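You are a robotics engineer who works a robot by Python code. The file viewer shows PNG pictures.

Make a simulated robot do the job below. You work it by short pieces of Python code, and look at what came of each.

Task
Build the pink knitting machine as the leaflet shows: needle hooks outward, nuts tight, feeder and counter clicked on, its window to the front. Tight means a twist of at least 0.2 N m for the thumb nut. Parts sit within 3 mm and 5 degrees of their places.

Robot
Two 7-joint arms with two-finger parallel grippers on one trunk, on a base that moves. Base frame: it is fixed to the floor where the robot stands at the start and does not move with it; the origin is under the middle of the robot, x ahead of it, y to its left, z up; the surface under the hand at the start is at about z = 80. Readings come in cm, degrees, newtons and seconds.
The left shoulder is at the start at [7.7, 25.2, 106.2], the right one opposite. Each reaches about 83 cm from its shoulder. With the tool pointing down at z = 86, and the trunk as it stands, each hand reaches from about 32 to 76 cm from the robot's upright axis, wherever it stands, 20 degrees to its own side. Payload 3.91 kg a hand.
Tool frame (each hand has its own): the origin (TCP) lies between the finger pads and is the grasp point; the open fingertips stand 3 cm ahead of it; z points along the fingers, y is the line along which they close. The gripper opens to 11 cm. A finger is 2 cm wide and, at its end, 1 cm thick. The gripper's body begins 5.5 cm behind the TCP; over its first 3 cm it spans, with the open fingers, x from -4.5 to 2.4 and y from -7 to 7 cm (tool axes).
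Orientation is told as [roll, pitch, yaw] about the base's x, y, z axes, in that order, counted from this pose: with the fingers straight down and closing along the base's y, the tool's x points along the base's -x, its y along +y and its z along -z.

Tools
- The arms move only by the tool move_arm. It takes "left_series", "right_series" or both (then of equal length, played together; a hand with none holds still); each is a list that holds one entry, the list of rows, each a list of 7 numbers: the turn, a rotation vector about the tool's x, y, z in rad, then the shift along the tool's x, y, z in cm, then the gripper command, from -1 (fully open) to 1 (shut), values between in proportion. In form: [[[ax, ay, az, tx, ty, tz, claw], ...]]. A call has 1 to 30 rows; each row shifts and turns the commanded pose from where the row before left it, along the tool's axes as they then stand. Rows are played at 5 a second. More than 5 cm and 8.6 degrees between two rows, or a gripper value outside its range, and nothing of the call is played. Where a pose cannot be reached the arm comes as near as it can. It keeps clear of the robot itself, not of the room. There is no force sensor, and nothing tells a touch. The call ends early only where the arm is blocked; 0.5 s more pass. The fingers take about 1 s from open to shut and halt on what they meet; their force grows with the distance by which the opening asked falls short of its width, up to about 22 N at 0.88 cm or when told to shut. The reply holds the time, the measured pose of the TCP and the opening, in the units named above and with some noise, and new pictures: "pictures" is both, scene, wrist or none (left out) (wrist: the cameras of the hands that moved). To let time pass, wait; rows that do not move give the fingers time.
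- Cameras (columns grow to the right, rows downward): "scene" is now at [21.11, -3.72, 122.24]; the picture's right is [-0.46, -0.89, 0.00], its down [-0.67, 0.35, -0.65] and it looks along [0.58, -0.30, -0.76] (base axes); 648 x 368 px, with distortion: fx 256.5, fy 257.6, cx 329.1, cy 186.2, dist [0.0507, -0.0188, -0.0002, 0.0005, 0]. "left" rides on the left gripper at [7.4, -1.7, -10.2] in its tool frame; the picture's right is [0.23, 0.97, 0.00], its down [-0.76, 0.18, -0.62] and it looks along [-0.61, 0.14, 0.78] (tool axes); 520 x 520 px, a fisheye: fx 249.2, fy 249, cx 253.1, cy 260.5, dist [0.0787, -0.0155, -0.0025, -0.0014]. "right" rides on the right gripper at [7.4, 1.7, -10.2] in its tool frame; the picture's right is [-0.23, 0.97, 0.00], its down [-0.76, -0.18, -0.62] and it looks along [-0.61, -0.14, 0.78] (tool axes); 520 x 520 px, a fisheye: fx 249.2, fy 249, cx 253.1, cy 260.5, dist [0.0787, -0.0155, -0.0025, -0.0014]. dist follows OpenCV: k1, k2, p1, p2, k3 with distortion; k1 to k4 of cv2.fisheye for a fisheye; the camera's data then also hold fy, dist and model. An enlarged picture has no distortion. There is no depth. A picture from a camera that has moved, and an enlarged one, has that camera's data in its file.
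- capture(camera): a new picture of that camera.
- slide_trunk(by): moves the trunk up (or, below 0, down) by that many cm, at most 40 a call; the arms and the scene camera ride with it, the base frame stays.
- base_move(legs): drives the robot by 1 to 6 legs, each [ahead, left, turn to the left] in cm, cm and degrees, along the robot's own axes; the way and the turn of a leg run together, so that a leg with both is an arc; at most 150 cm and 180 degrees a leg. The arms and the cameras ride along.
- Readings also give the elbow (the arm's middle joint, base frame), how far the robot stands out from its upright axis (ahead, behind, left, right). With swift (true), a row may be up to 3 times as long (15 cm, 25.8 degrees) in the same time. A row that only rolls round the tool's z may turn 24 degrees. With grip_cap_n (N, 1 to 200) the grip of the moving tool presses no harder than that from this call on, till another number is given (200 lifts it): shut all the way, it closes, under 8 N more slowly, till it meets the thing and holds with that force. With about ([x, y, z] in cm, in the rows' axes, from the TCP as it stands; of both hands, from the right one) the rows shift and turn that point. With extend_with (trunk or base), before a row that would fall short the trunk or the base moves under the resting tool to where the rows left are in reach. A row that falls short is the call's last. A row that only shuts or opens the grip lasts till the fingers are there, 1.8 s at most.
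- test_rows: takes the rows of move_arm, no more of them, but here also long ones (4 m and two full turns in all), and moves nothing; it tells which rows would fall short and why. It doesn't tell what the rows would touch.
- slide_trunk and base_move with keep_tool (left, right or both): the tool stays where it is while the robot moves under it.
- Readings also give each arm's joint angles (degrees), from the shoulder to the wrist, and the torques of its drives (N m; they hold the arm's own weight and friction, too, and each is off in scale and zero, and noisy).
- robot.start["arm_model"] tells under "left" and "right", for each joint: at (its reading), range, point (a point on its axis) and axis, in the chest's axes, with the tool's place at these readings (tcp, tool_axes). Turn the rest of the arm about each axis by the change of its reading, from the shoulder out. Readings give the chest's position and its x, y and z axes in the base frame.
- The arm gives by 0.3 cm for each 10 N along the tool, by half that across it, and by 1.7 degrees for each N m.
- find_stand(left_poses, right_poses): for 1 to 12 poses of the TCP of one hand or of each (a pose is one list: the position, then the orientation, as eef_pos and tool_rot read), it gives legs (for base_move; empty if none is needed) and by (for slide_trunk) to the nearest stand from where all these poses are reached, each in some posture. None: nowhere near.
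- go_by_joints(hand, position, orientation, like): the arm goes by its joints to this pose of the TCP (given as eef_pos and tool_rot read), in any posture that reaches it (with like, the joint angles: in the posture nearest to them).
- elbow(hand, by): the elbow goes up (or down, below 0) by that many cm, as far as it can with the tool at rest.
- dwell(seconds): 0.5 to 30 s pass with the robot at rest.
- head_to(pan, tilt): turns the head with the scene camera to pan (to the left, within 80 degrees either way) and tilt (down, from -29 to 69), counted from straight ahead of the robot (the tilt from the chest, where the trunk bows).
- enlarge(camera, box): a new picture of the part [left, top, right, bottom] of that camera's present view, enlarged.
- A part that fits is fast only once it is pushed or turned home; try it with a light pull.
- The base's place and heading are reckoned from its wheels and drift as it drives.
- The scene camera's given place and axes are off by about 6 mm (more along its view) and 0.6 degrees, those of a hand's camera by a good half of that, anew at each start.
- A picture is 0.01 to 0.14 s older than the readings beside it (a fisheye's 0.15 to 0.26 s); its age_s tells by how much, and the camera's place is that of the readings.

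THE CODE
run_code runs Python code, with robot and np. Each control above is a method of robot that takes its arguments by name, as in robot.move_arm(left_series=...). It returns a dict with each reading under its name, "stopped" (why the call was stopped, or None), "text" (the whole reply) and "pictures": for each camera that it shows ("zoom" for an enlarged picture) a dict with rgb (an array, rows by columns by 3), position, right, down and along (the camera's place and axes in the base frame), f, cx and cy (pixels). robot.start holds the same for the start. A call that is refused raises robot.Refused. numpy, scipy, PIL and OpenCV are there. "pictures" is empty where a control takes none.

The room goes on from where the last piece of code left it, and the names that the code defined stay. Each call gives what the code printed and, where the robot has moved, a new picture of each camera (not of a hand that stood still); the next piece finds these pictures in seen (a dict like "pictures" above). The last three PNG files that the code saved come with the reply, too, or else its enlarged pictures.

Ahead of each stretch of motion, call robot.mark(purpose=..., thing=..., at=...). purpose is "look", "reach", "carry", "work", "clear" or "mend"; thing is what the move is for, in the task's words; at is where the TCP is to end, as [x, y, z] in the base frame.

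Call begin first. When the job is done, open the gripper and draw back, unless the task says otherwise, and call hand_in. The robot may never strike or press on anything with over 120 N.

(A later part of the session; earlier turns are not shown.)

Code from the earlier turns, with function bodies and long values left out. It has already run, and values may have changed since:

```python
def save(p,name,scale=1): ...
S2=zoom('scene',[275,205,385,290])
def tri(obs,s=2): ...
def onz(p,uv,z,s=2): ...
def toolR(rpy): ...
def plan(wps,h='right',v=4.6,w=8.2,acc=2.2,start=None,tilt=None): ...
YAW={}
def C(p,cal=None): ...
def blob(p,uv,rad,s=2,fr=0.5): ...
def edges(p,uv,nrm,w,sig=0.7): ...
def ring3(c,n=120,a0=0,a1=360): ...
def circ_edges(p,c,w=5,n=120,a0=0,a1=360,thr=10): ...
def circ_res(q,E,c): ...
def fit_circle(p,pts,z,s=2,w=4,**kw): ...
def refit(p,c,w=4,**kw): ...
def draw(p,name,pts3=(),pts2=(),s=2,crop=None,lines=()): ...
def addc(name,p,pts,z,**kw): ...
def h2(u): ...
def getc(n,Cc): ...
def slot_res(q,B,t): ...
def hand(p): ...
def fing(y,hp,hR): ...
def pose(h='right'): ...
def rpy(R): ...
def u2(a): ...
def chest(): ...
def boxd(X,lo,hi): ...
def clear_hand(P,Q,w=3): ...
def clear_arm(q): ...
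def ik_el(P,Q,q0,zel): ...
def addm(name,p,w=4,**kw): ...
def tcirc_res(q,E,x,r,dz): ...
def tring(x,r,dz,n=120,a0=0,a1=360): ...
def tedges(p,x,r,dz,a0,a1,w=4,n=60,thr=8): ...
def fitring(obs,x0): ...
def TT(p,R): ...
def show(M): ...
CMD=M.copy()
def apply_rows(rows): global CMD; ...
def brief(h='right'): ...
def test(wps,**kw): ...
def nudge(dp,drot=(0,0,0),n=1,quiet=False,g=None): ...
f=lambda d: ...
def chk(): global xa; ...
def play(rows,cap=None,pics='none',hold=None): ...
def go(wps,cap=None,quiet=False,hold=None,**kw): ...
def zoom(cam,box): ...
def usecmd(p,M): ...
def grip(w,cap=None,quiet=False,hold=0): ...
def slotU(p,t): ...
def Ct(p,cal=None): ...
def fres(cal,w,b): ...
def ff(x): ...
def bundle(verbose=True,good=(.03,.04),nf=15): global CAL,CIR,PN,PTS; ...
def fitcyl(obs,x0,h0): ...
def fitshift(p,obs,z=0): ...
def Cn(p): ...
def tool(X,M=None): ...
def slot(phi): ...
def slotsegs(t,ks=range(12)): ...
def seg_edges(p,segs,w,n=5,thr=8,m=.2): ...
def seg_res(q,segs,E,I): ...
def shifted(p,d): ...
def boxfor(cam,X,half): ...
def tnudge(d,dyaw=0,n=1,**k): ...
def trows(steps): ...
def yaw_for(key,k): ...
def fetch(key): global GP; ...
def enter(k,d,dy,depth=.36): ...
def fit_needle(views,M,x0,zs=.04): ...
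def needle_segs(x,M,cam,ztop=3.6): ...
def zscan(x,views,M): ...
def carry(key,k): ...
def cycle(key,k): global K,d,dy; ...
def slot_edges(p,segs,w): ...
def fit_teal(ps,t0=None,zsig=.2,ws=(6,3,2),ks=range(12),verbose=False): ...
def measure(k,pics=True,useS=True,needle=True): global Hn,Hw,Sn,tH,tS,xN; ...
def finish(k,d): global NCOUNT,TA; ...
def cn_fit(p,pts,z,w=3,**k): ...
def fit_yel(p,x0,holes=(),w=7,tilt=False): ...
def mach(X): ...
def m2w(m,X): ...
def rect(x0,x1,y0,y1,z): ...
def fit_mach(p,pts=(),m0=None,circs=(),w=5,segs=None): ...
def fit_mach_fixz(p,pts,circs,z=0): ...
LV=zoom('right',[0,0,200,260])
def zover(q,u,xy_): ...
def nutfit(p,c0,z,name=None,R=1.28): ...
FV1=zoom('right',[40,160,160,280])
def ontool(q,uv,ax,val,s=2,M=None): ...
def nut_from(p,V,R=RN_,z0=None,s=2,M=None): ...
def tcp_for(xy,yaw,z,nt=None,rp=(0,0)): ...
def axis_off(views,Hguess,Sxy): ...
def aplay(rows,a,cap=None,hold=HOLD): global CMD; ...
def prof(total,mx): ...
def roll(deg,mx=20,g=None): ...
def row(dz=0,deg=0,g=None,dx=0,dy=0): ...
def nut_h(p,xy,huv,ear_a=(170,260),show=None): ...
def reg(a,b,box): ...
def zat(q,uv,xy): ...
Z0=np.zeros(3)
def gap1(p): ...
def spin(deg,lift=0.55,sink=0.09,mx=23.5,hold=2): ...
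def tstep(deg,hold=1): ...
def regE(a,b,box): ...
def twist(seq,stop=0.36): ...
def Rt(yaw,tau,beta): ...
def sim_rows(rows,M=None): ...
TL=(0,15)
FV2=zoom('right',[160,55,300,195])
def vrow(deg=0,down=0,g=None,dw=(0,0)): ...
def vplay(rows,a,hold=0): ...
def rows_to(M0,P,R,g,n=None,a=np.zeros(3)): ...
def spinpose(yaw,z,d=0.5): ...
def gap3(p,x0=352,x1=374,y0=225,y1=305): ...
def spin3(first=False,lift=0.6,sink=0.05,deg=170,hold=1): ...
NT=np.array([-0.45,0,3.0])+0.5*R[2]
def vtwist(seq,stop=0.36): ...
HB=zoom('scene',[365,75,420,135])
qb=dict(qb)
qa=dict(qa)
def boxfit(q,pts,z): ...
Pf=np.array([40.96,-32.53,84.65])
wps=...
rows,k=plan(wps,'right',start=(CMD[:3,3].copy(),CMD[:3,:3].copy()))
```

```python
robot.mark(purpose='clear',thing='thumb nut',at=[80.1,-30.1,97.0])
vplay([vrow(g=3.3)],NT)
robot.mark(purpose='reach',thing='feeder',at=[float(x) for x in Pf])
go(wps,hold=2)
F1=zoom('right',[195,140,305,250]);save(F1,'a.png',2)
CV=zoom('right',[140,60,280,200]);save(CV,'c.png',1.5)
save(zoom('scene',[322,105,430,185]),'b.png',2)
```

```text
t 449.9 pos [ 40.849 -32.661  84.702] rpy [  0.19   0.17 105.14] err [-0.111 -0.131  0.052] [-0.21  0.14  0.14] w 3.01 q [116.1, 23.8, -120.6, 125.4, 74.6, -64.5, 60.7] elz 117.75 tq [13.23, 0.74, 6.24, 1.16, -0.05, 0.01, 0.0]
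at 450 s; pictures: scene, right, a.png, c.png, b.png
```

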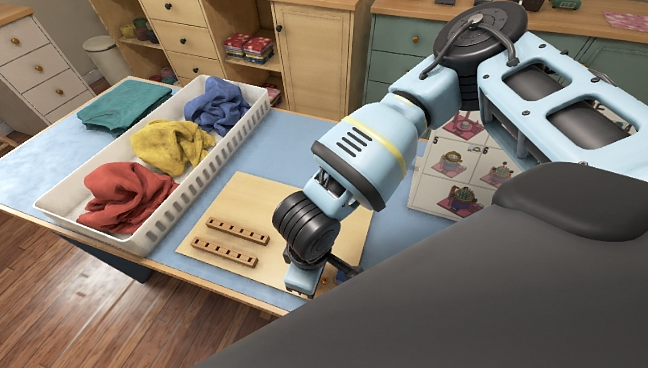

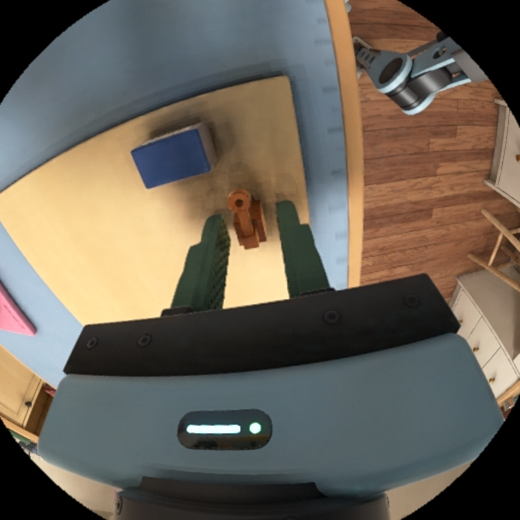

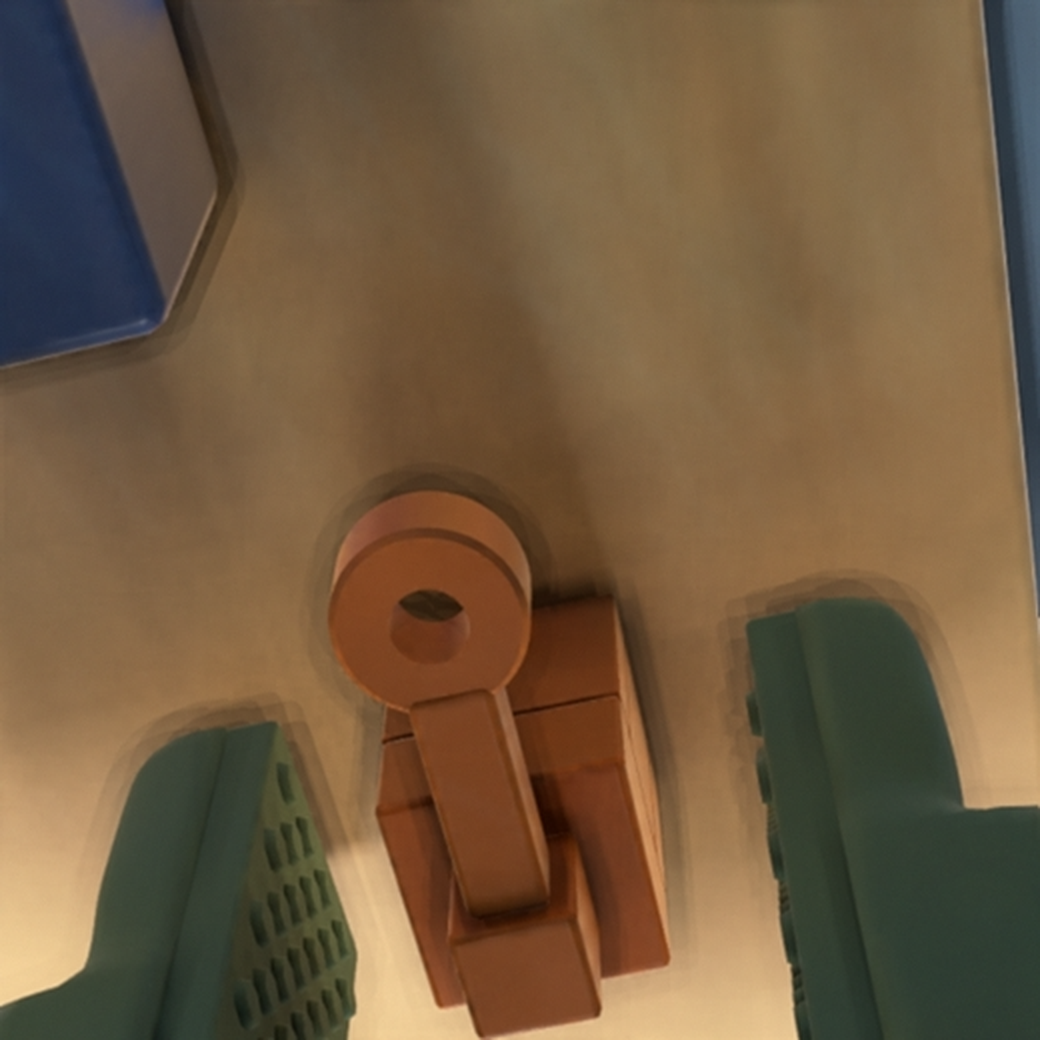

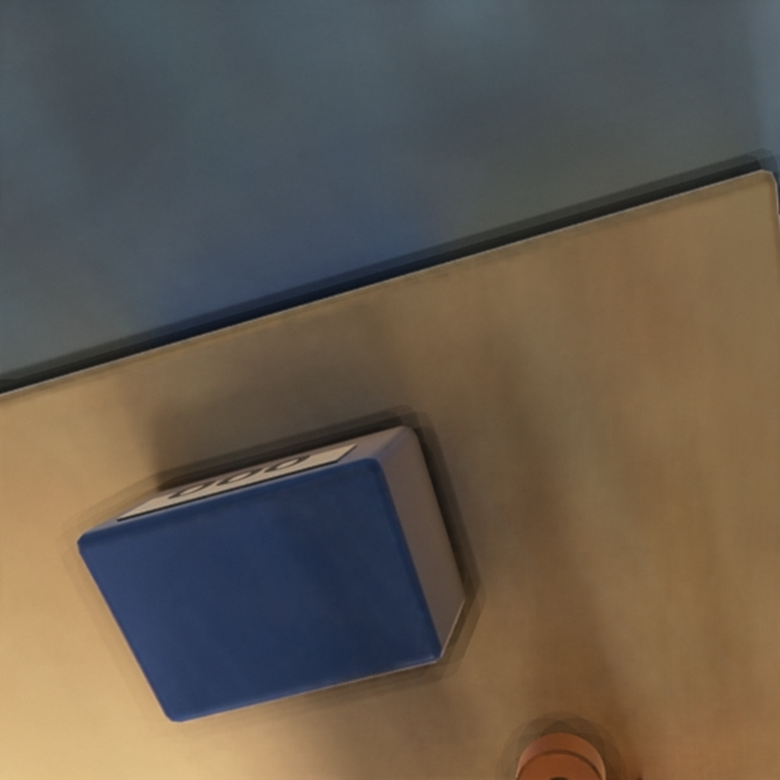

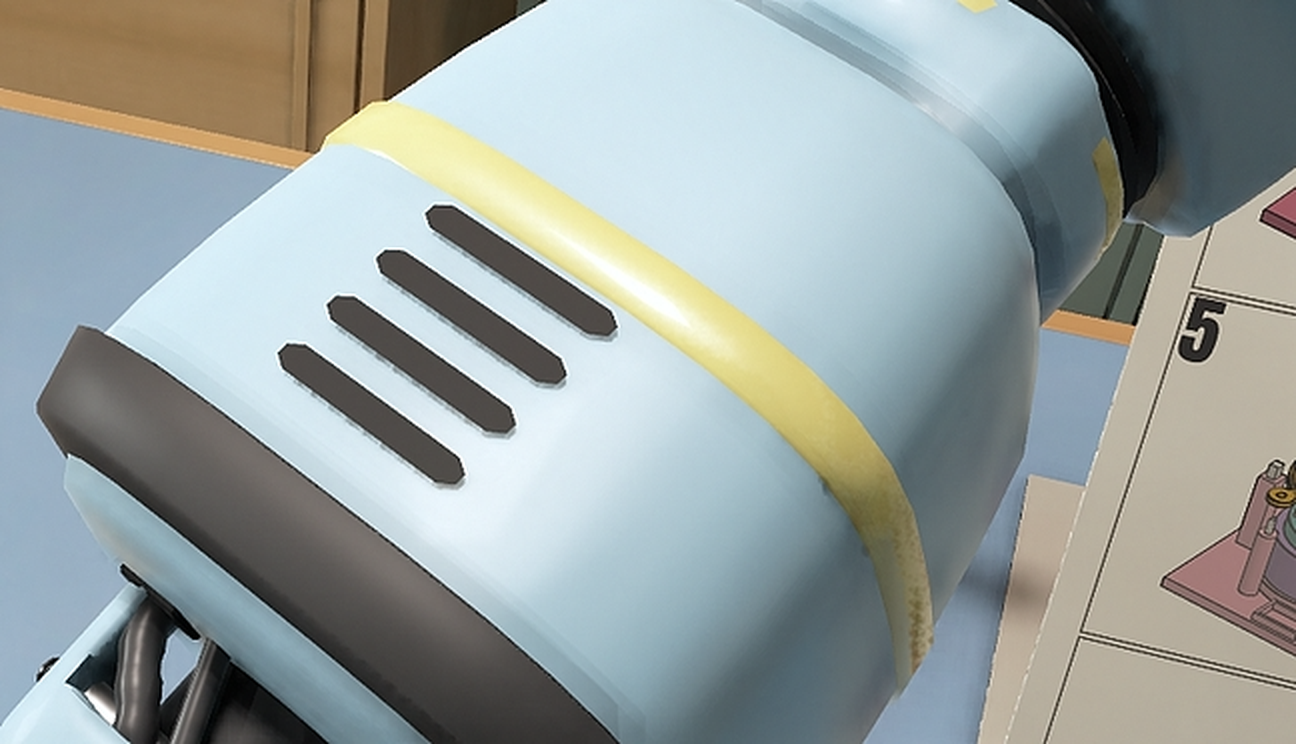

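```python
grip(0,hold=1)
PEG=np.array([79.2,-16.07])
P=np.r_[PEG,96.0]
wps=[dict(dp=[0,0,6.5],yaw=104,b=3),dict(p=[62,-21,97.5],yaw=98,b=10),dict(p=[P[0]-2.5,P[1],97.3],yaw=93.35,b=1.8),dict(p=P,yaw=93.35,v=3)]
test(wps)
robot.mark(purpose='carry',thing='feeder',at=[79.2,-16.07,92.4])
go(wps)
F2=zoom('right',[195,150,305,260]);save(F2,'a.png',2)
SF2=zoom('scene',[332,98,368,136]);save(SF2,'b.png',2)
```

```text
t 450.9 pos [ 40.776 -32.476  84.804] rpy [  0.15   0.08 105.26] err [-0.184  0.054  0.154] [-0.12  0.12  0.26] w 1.56 q [116.2, 23.9, -120.5, 125.5, 74.7, -64.6, 60.7] elz 117.62 tq [13.04, 0.07, 5.89, 1.03, 0.01, -0.02, 0.04] 
13 every row is in reach
t 454.2 pos [ 79.153 -15.895  95.996] rpy [ 0.31 -0.04 93.51] err [-0.047  0.175 -0.004] [0.02 0.31 0.16] w 1.56 q [118.0, 30.5, -109.3, 46.8, 105.1, -81.0, -17.4] elz 118.85 tq [19.84, -0.12, 5.31, -1.15, -0.01, -0.02, 0.06]
at 454 s; pictures: scene, right, a.png, b.png
```

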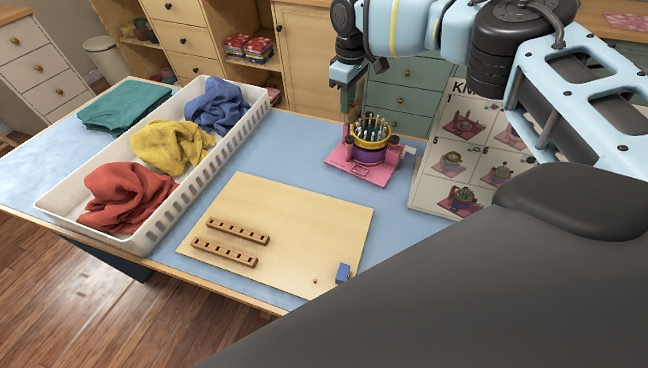

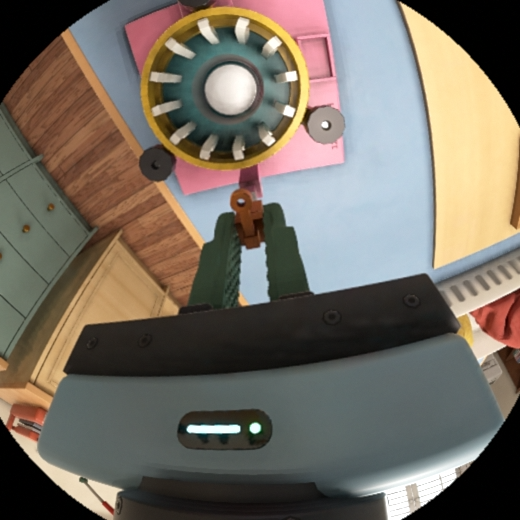

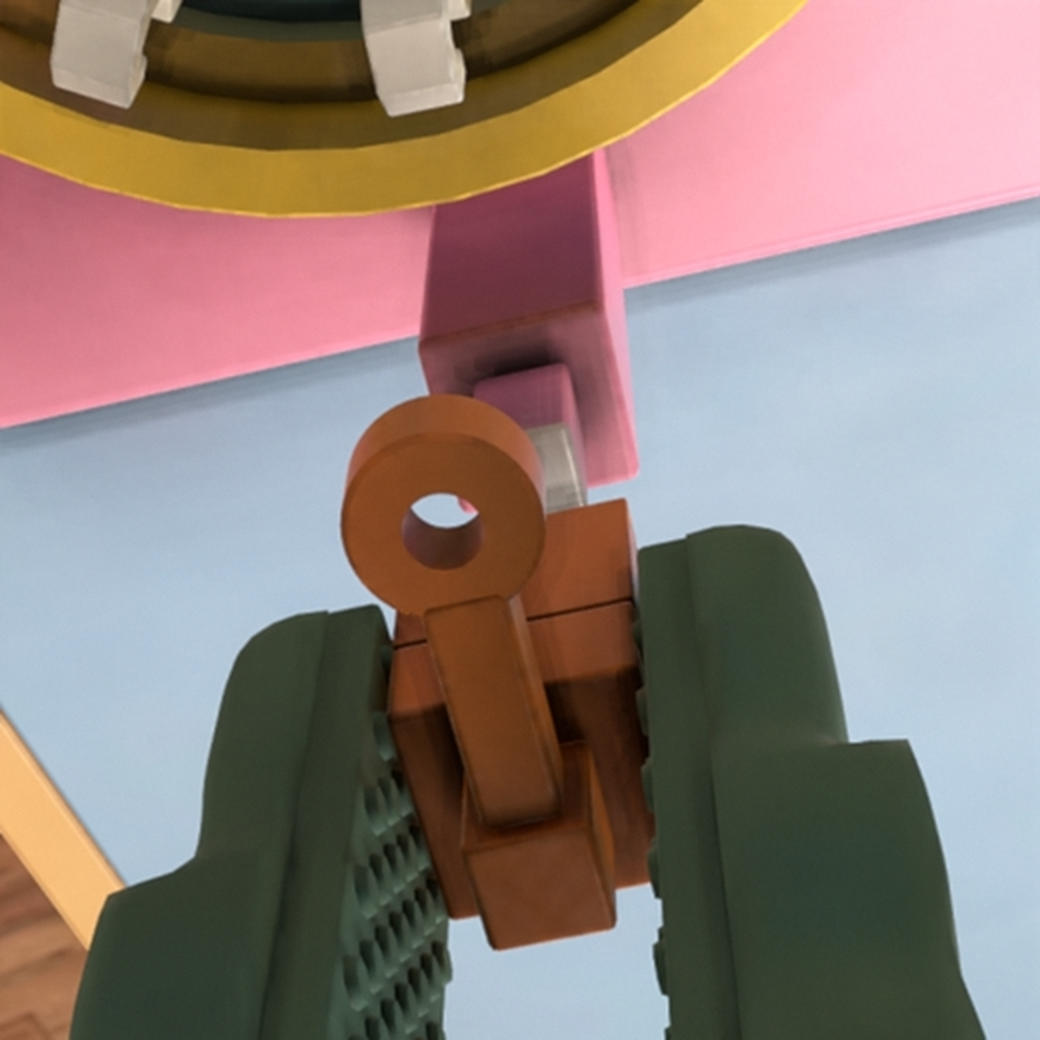

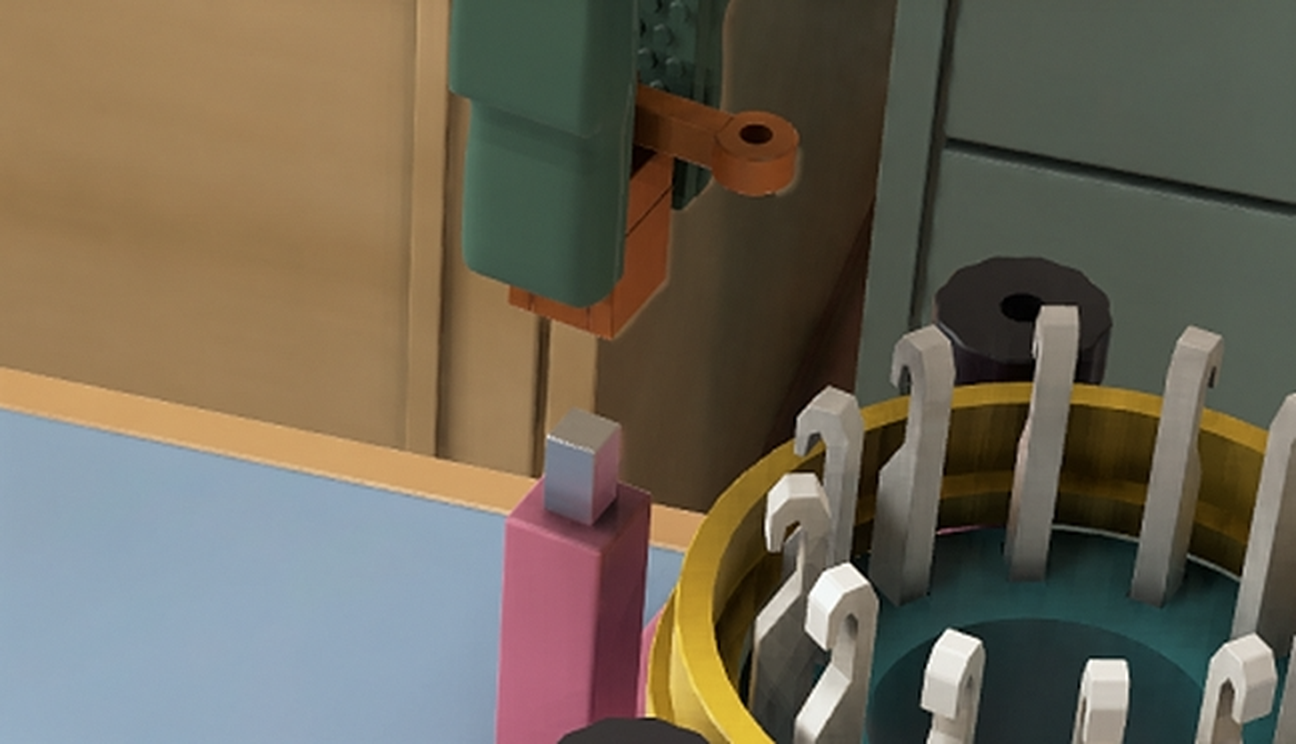

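```python
save(zoom('scene',[300,265,350,295]),'a.png',1.5)
q=C(F2)
# post top corners and feeder corners
post=np.array([onz(q,u,88.7) for u in [(419,345),(604,301),(639,476)]]);print(post.round(2),(post[0]+post[2])/2,np.linalg.norm(post[1]-post[0]),np.linalg.norm(post[2]-post[1]),np.degrees(np.arctan2(*(post[0]-post[1])[1::-1])))
for z in (1.5,1.6):
    B=np.array([ontool(q,u,2,z) for u in [(387,717),(451,919)]]);print(B.round(2))
cap=np.array([ontool(q,u,2,0.55) for u in [(462,853),(598,830),(617,927),(493,950)]]);print(cap.round(2),cap.mean(0))
print(ontool(q,(626,498),2,3.75),ontool(q,(626,498),1,0.785))
d=axis_off([(F2,(626,498),[(604,301),(594,160)]),(SF2,(612,338),[(601,551),(593,715)])],None,PEG+[-0.75,-0.8]);print(d)
d=axis_off([(F2,(394,650),[(419,345),(435,210)]),(SF2,(509,303),[(504,519),(498,735)])],None,PEG);print(d)
d=axis_off([(SF2,(668,275),[(651,492),(644,620)])],None,PEG)
```

```text
[[ 80.02 -17.03  88.7 ]
 [ 78.5  -17.13  88.7 ]
 [ 78.43 -15.63  88.7 ]] [ 79.227 -16.327  88.7  ] 1.5234688392518776 1.5079175549348134 4.01473556988442
[[ 0.95 -0.71  1.5 ]
 [-0.57 -0.7   1.5 ]]
[[ 0.89 -0.73  1.6 ]
 [-0.64 -0.72  1.6 ]]
[[ 0.51 -0.33  0.55]
 [ 0.49  0.47  0.55]
 [-0.2   0.44  0.55]
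 [-0.2  -0.32  0.55]] [0.149 0.067 0.55 ]
[0.971 0.825 3.75 ] [0.687 0.785 4.37 ]
right az 85.3 offsets [-0.074 -0.093]
scene az 29.4 offsets [-0.034 -0.068]
[ 0.083 -0.012]
right az 72.4 offsets [-0.078 -0.079]
scene az 30.8 offsets [-0.063 -0.116]
[ 0.061 -0.068]
scene az 28.7 offsets [ 0.018 -0.014]
at 454 s; pictures: a.png
```

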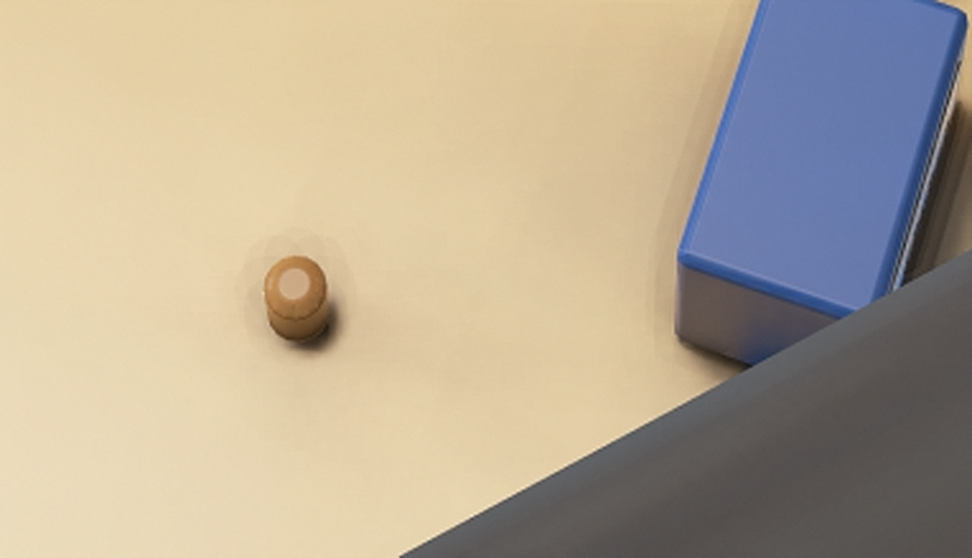

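```python
go([dict(dp=[0.07,-0.06,-2.15],yaw=93.35)])
F3=zoom('right',[195,150,305,260]);save(F3,'a.png',2)
SF3=zoom('scene',[335,108,362,136]);save(SF3,'b.png',2)
```

```text
t 455.3 pos [ 79.17  -15.836  94.   ] rpy [ 0.34 -0.15 93.49] err [-0.1    0.294  0.15 ] [0.13 0.35 0.14] w 1.56 q [116.5, 29.9, -111.5, 46.1, 106.6, -78.3, -18.0] elz 118.66 tq [19.97, 0.14, 5.24, -1.35, -0.01, -0.06, 0.02]
at 455 s; pictures: scene, right, a.png, b.png
```

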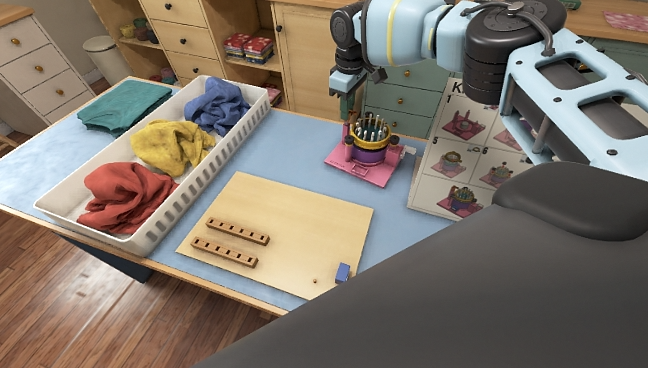

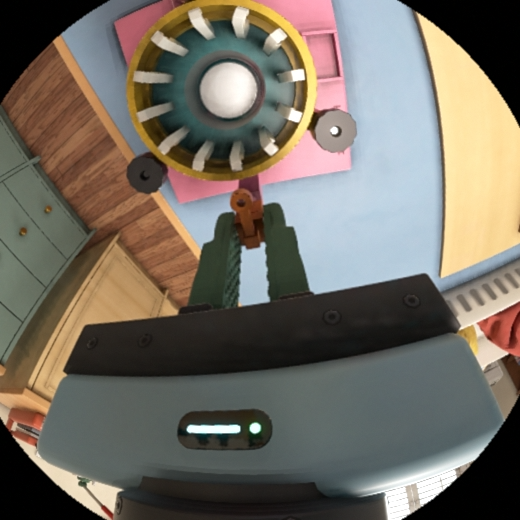

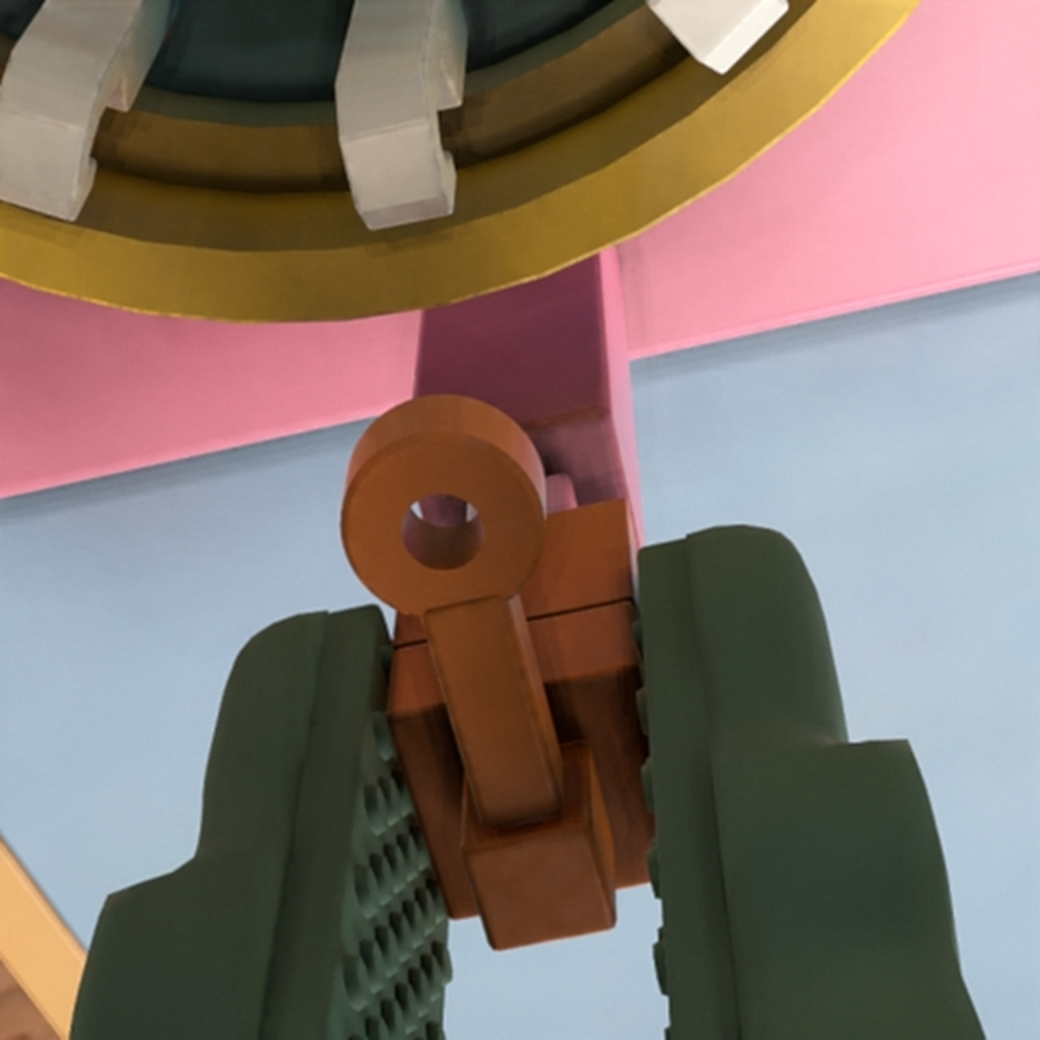

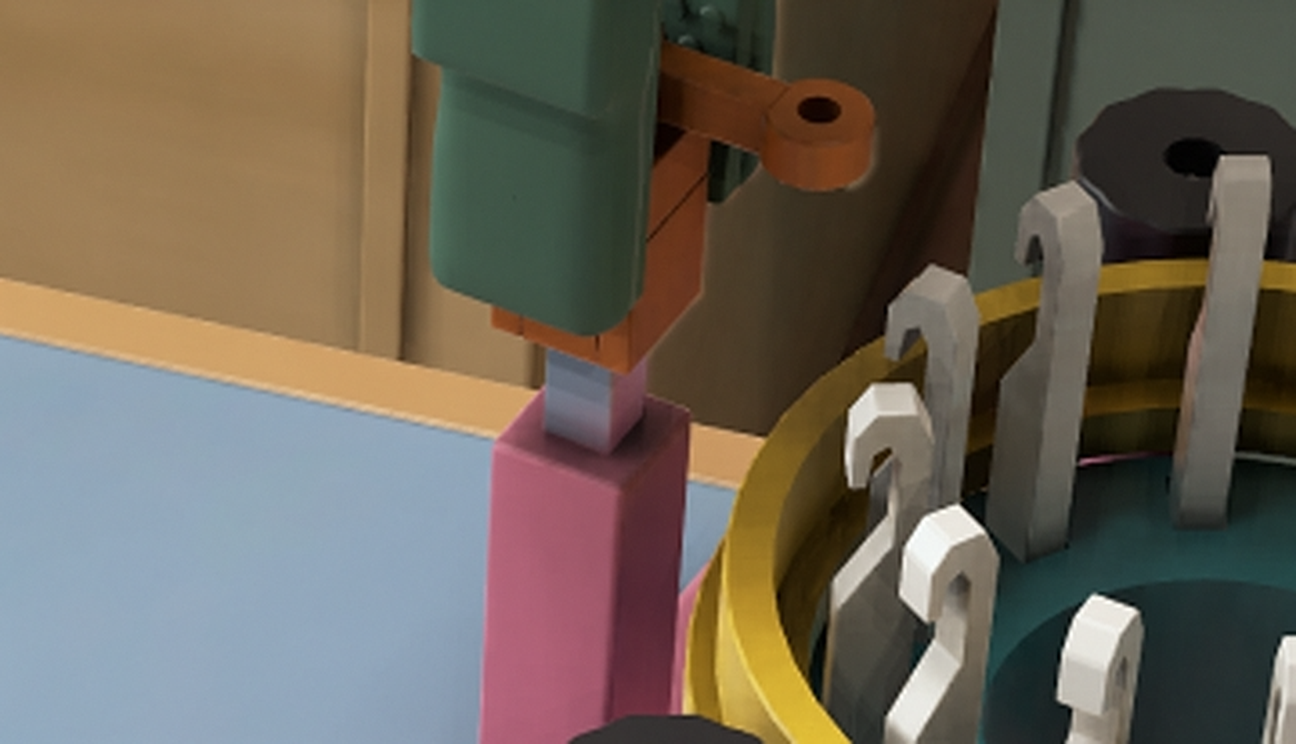

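```python
d1=axis_off([(F3,(626,498),[(609,406),(601,255)]),(SF3,(629,374),[(620,488),(611,710)])],None,PEG+[-0.75,-0.8]);print(d1)
d2=axis_off([(F3,(394,650),[(415,395),(423,315)]),(SF3,(491,327),[(494,443),(481,735)])],None,PEG);print(d2)
d3=axis_off([(SF3,(701,292),[(690,412),(680,590)])],None,PEG)
```

```text
right az 85.3 offsets [-0.082 -0.078]
scene az 29.4 offsets [ 0.019 -0.034]
[0.084 0.039]
right az 72.4 offsets [-0.062 -0.075]
scene az 30.8 offsets [-0.084 -0.084]
[ 0.05  -0.068]
scene az 28.8 offsets [ 0.024 -0.005]
at 455 s; pictures: none, as the robot has not moved
```

```python
go([dict(dp=[0.075,0,-0.25],yaw=93.35,stop=True),dict(dp=[0,0,-1.2],yaw=93.35,v=0.4)],hold=2)
F4=zoom('right',[195,150,305,260]);save(F4,'a.png',1.5)
SF4=zoom('scene',[335,108,362,136]);save(SF4,'b.png',2)
```

```text
t 456.6 pos [ 79.29  -15.845  92.373] rpy [ 0.29  0.07 93.42] err [-0.055  0.285 -0.027] [-0.08  0.29  0.07] w 1.56 q [114.7, 29.2, -111.1, 44.4, 106.2, -77.4, -18.8] elz 117.5 tq [19.94, -0.95, 4.95, -1.39, -0.15, 0.63, 0.07]
at 457 s; pictures: scene, right, a.png, b.png
```

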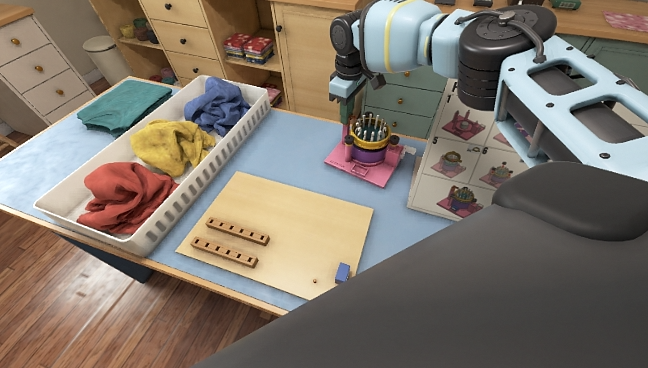

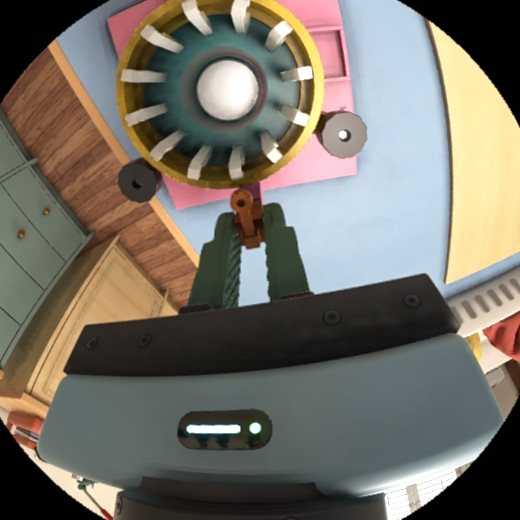

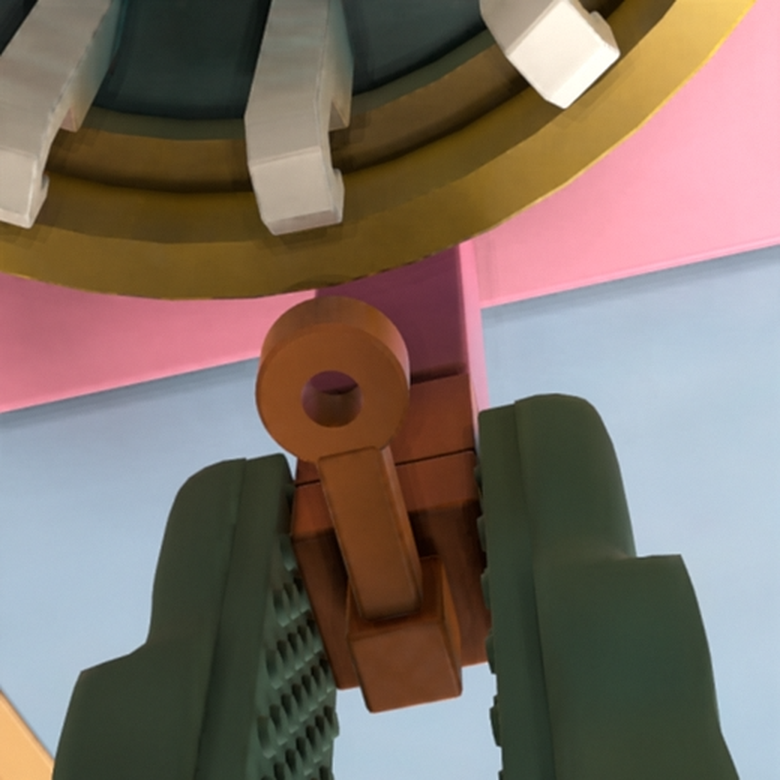

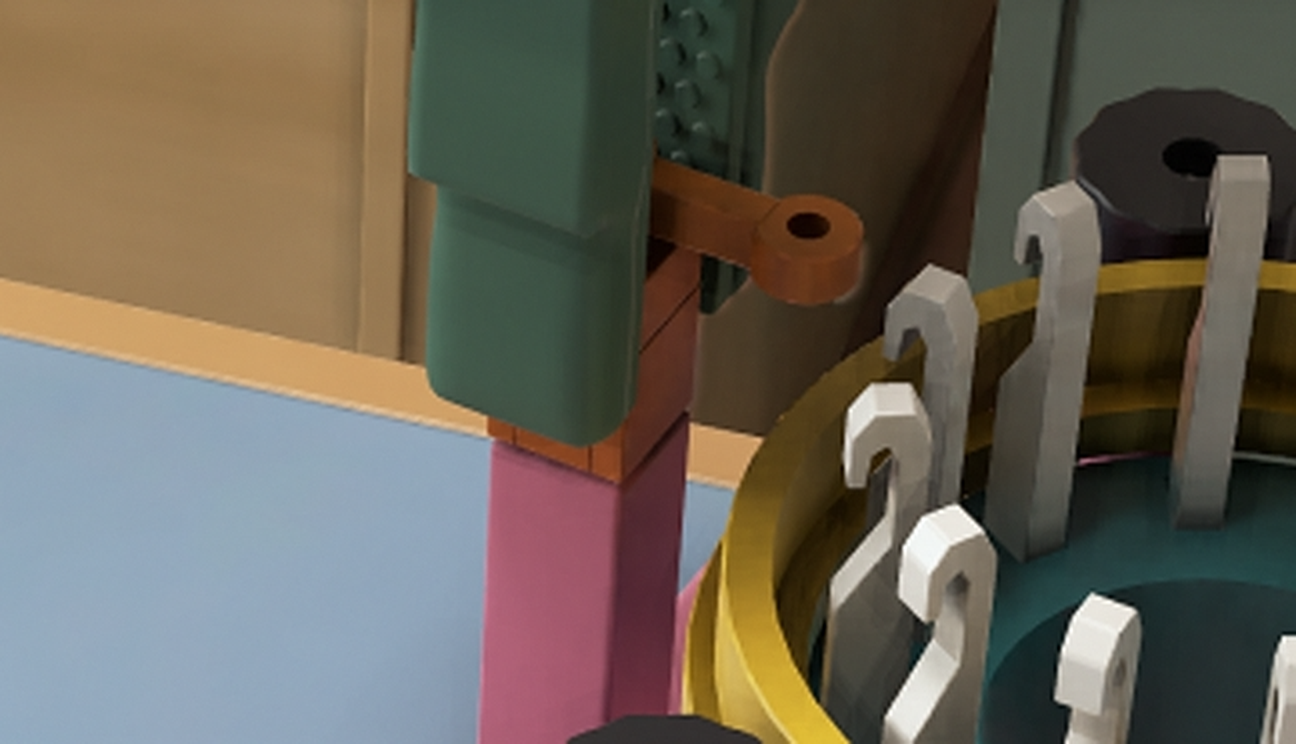

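```python
robot.mark(purpose='work',thing='feeder',at=[float(CMD[0,3]),float(CMD[1,3]),91.8])
aplay([row(dz=0.2),row(dz=0.2),row(dz=0.2)],Z0,hold=1);brief()
SF5=zoom('scene',[335,108,362,136]);F5=zoom('right',[195,150,305,260])
aplay([row(dz=-0.45),row(dz=-0.3),row(dz=-0.15)],Z0,hold=1);brief()
SF6=zoom('scene',[335,108,362,136]);F6=zoom('right',[195,150,305,260])
save(np.hstack([s['rgb'][90:280,200:370] for s in (SF4,SF5,SF6)]),'b.png',3)
save(np.hstack([s['rgb'][180:490,150:370] for s in (F4,F5,F6)]),'a.png',2)
```

```text
t 457.5 pos [ 79.255 -15.881  92.375] rpy [ 0.23 -0.01 93.38] err [-0.09   0.249  0.575] [-0.    0.23  0.03] w 1.56 q [114.6, 29.1, -111.0, 44.3, 106.1, -77.4, -18.8] elz 117.29 tq [15.38, -0.39, 3.62, -0.7, -0.09, 0.59, 0.06] 
t 458.4 pos [ 79.255 -15.879  92.378] rpy [ 0.27  0.03 93.41] err [-0.09   0.251 -0.322] [-0.05  0.27  0.06] w 1.56 q [114.9, 29.7, -110.9, 45.5, 105.7, -77.4, -18.1] elz 117.29 tq [23.22, 0.33, 6.65, -1.69, -0.08, 0.05, 0.03]
at 458 s; pictures: scene, b.png, a.png
```

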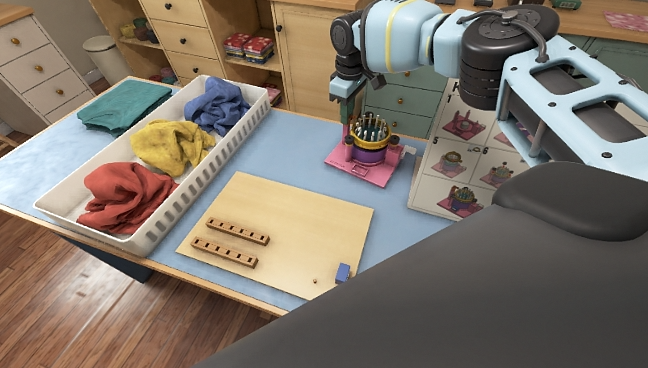

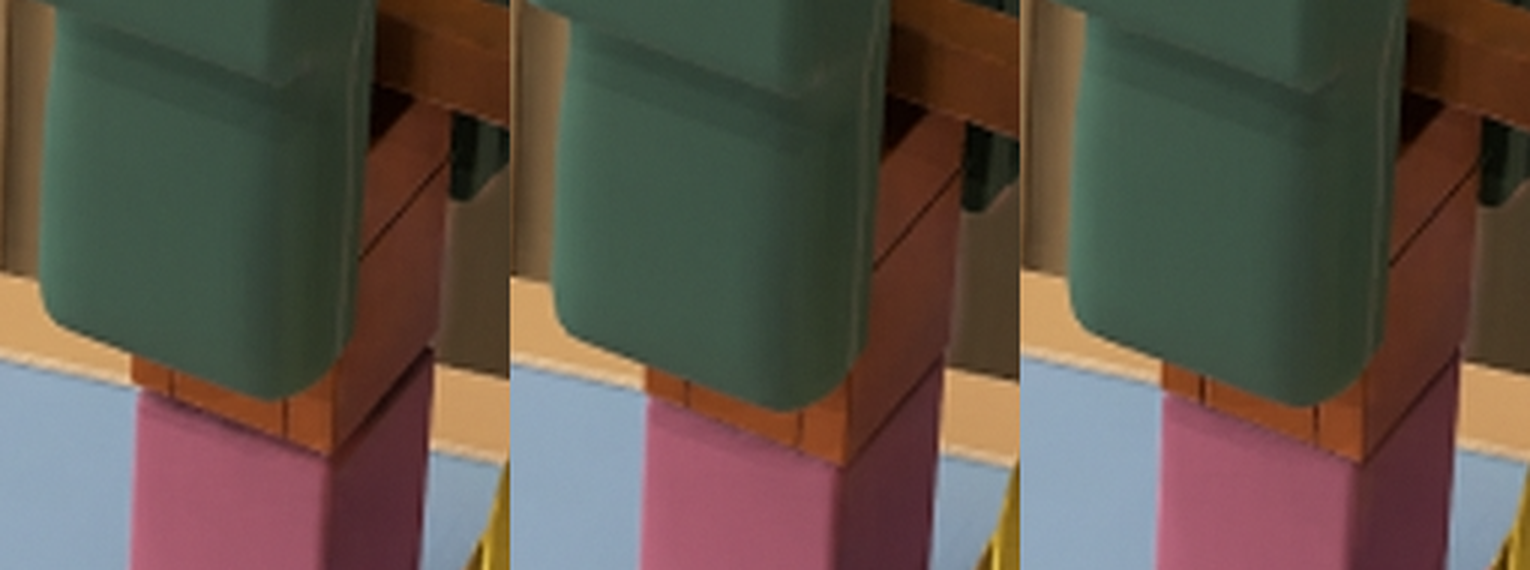

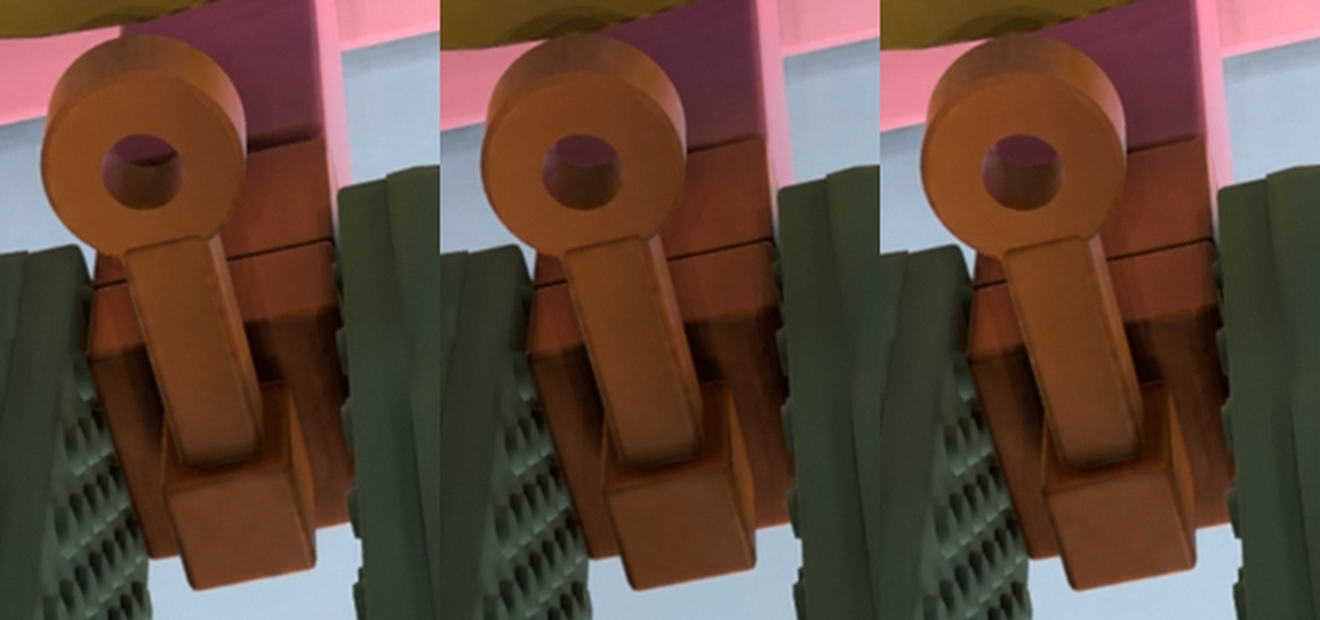

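```python
cc=boxfit(C(CV),[np.array(u)*2/1.5 for u in [(78,540),(377,456),(442,661),(170,723)]],83.36)
TC=(0,-6);R=toolR([0,-6,105]);CT=np.array([0,0,3.0])+1.1*R[2];print(CT)
Pc=tcp_for(cc[:2],105,83.36,nt=CT,rp=TC);print(Pc)
wps=[dict(dp=[0,0,5.2],yaw=93.35,g=3.0,b=2,v=3.5),dict(p=[60,-28,95],yaw=99,rp=(0,-2),g=5.4,b=10),dict(p=Pc+[0.6,0.6,4.5],yaw=105,rp=TC,g=5.4,b=2.5),dict(p=Pc,yaw=105,rp=TC,g=5.0,v=2.2)]
test(wps)
rows,k=plan(wps,'right',start=(CMD[:3,3].copy(),CMD[:3,:3].copy()))
for M in sim_rows(rows):
    q_,err,el=ik_el(M[:3,3],M[:3,:3],np.array([120,40,-126,90,100,-66,10.]),118);print(M[:3,3].round(1).tolist(),round(min(clear_hand(M[:3,3],M[:3,:3]).values()),1),round(clear_arm(q_),1),q_.round(0))
```

```text
[ 44.916 -36.764  83.36 ] [3.42 2.11 3.43 2.06] [15.5 14.  14.5 13.6]
[-0.115  0.     1.906]
[ 44.998 -37.067  85.244]
13 every row is in reach
[79.3, -16.1, 94.1] 10.7 7.7 [ 116.   30. -109.   47.  104.  -79.  -17.]
[79.0, -16.4, 97.3] 11.1 8.4 [115.  33. -97.  50.  95. -86. -15.]
[75.2, -18.6, 97.3] 11.3 8.1 [115.  40. -96.  68.  93. -86.  -5.]
[71.4, -21.0, 96.7] 12.2 8.6 [115.  45. -96.  82.  92. -85.   3.]
[67.6, -23.3, 96.1] 13.8 9.7 [115.  48. -97.  94.  91. -83.  11.]
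[63.8, -25.6, 95.4] 14.1 11.0 [115.  50. -98. 104.  89. -82.  18.]
[60.0, -27.9, 94.6] 14.8 11.0 [ 116.   51. -100.  113.   87.  -80.   24.]
[56.3, -30.2, 93.5] 16.1 11.1 [ 116.   51. -103.  121.   85.  -77.   32.]
[52.5, -32.4, 92.3] 17.8 11.2 [ 116.   50. -106.  129.   80.  -75.   39.]
[48.8, -34.6, 90.9] 19.7 11.5 [ 117.   47. -111.  135.   75.  -72.   48.]
[45.7, -36.4, 88.9] 21.1 12.0 [ 117.   42. -117.  139.   69.  -69.   57.]
[45.2, -36.9, 86.6] 20.4 12.1 [ 117.   39. -123.  138.   64.  -65.   61.]
[45.0, -37.1, 85.2] 19.8 12.2 [ 118.   37. -126.  137.   61.  -63.   63.]
at 458 s; pictures: scene
```

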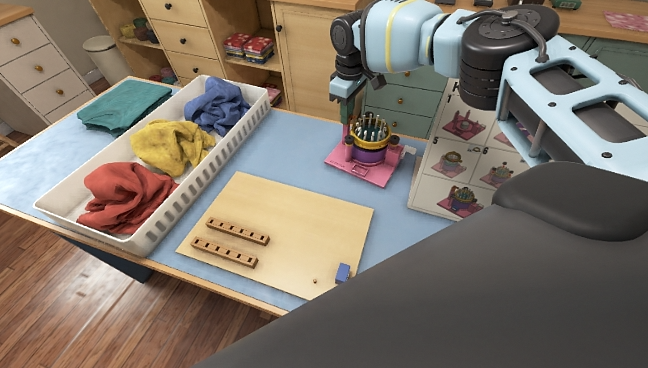

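```python
robot.mark(purpose='clear',thing='feeder',at=[79.3,-16.1,97.3])
aplay([row(dz=0.28),row(g=3.0)],Z0,hold=0)
wps[0]['dp']=[0,0,5.5]
robot.mark(purpose='reach',thing='counter',at=[float(x) for x in Pc])
go(wps,hold=2)
C1=zoom('right',[185,150,325,290]);save(C1,'a.png',2)
```

```text
t 462.6 pos [ 45.014 -36.943  85.37 ] rpy [  0.    -6.1  105.19] err [0.016 0.124 0.127] [0.1  0.03 0.19] w 5.06 q [114.5, 38.6, -122.4, 137.3, 61.1, -65.3, 61.5] elz 116.7 tq [11.57, 0.49, 5.52, 1.75, -0.05, 0.02, 0.0]
at 463 s; pictures: scene, right, a.png
```

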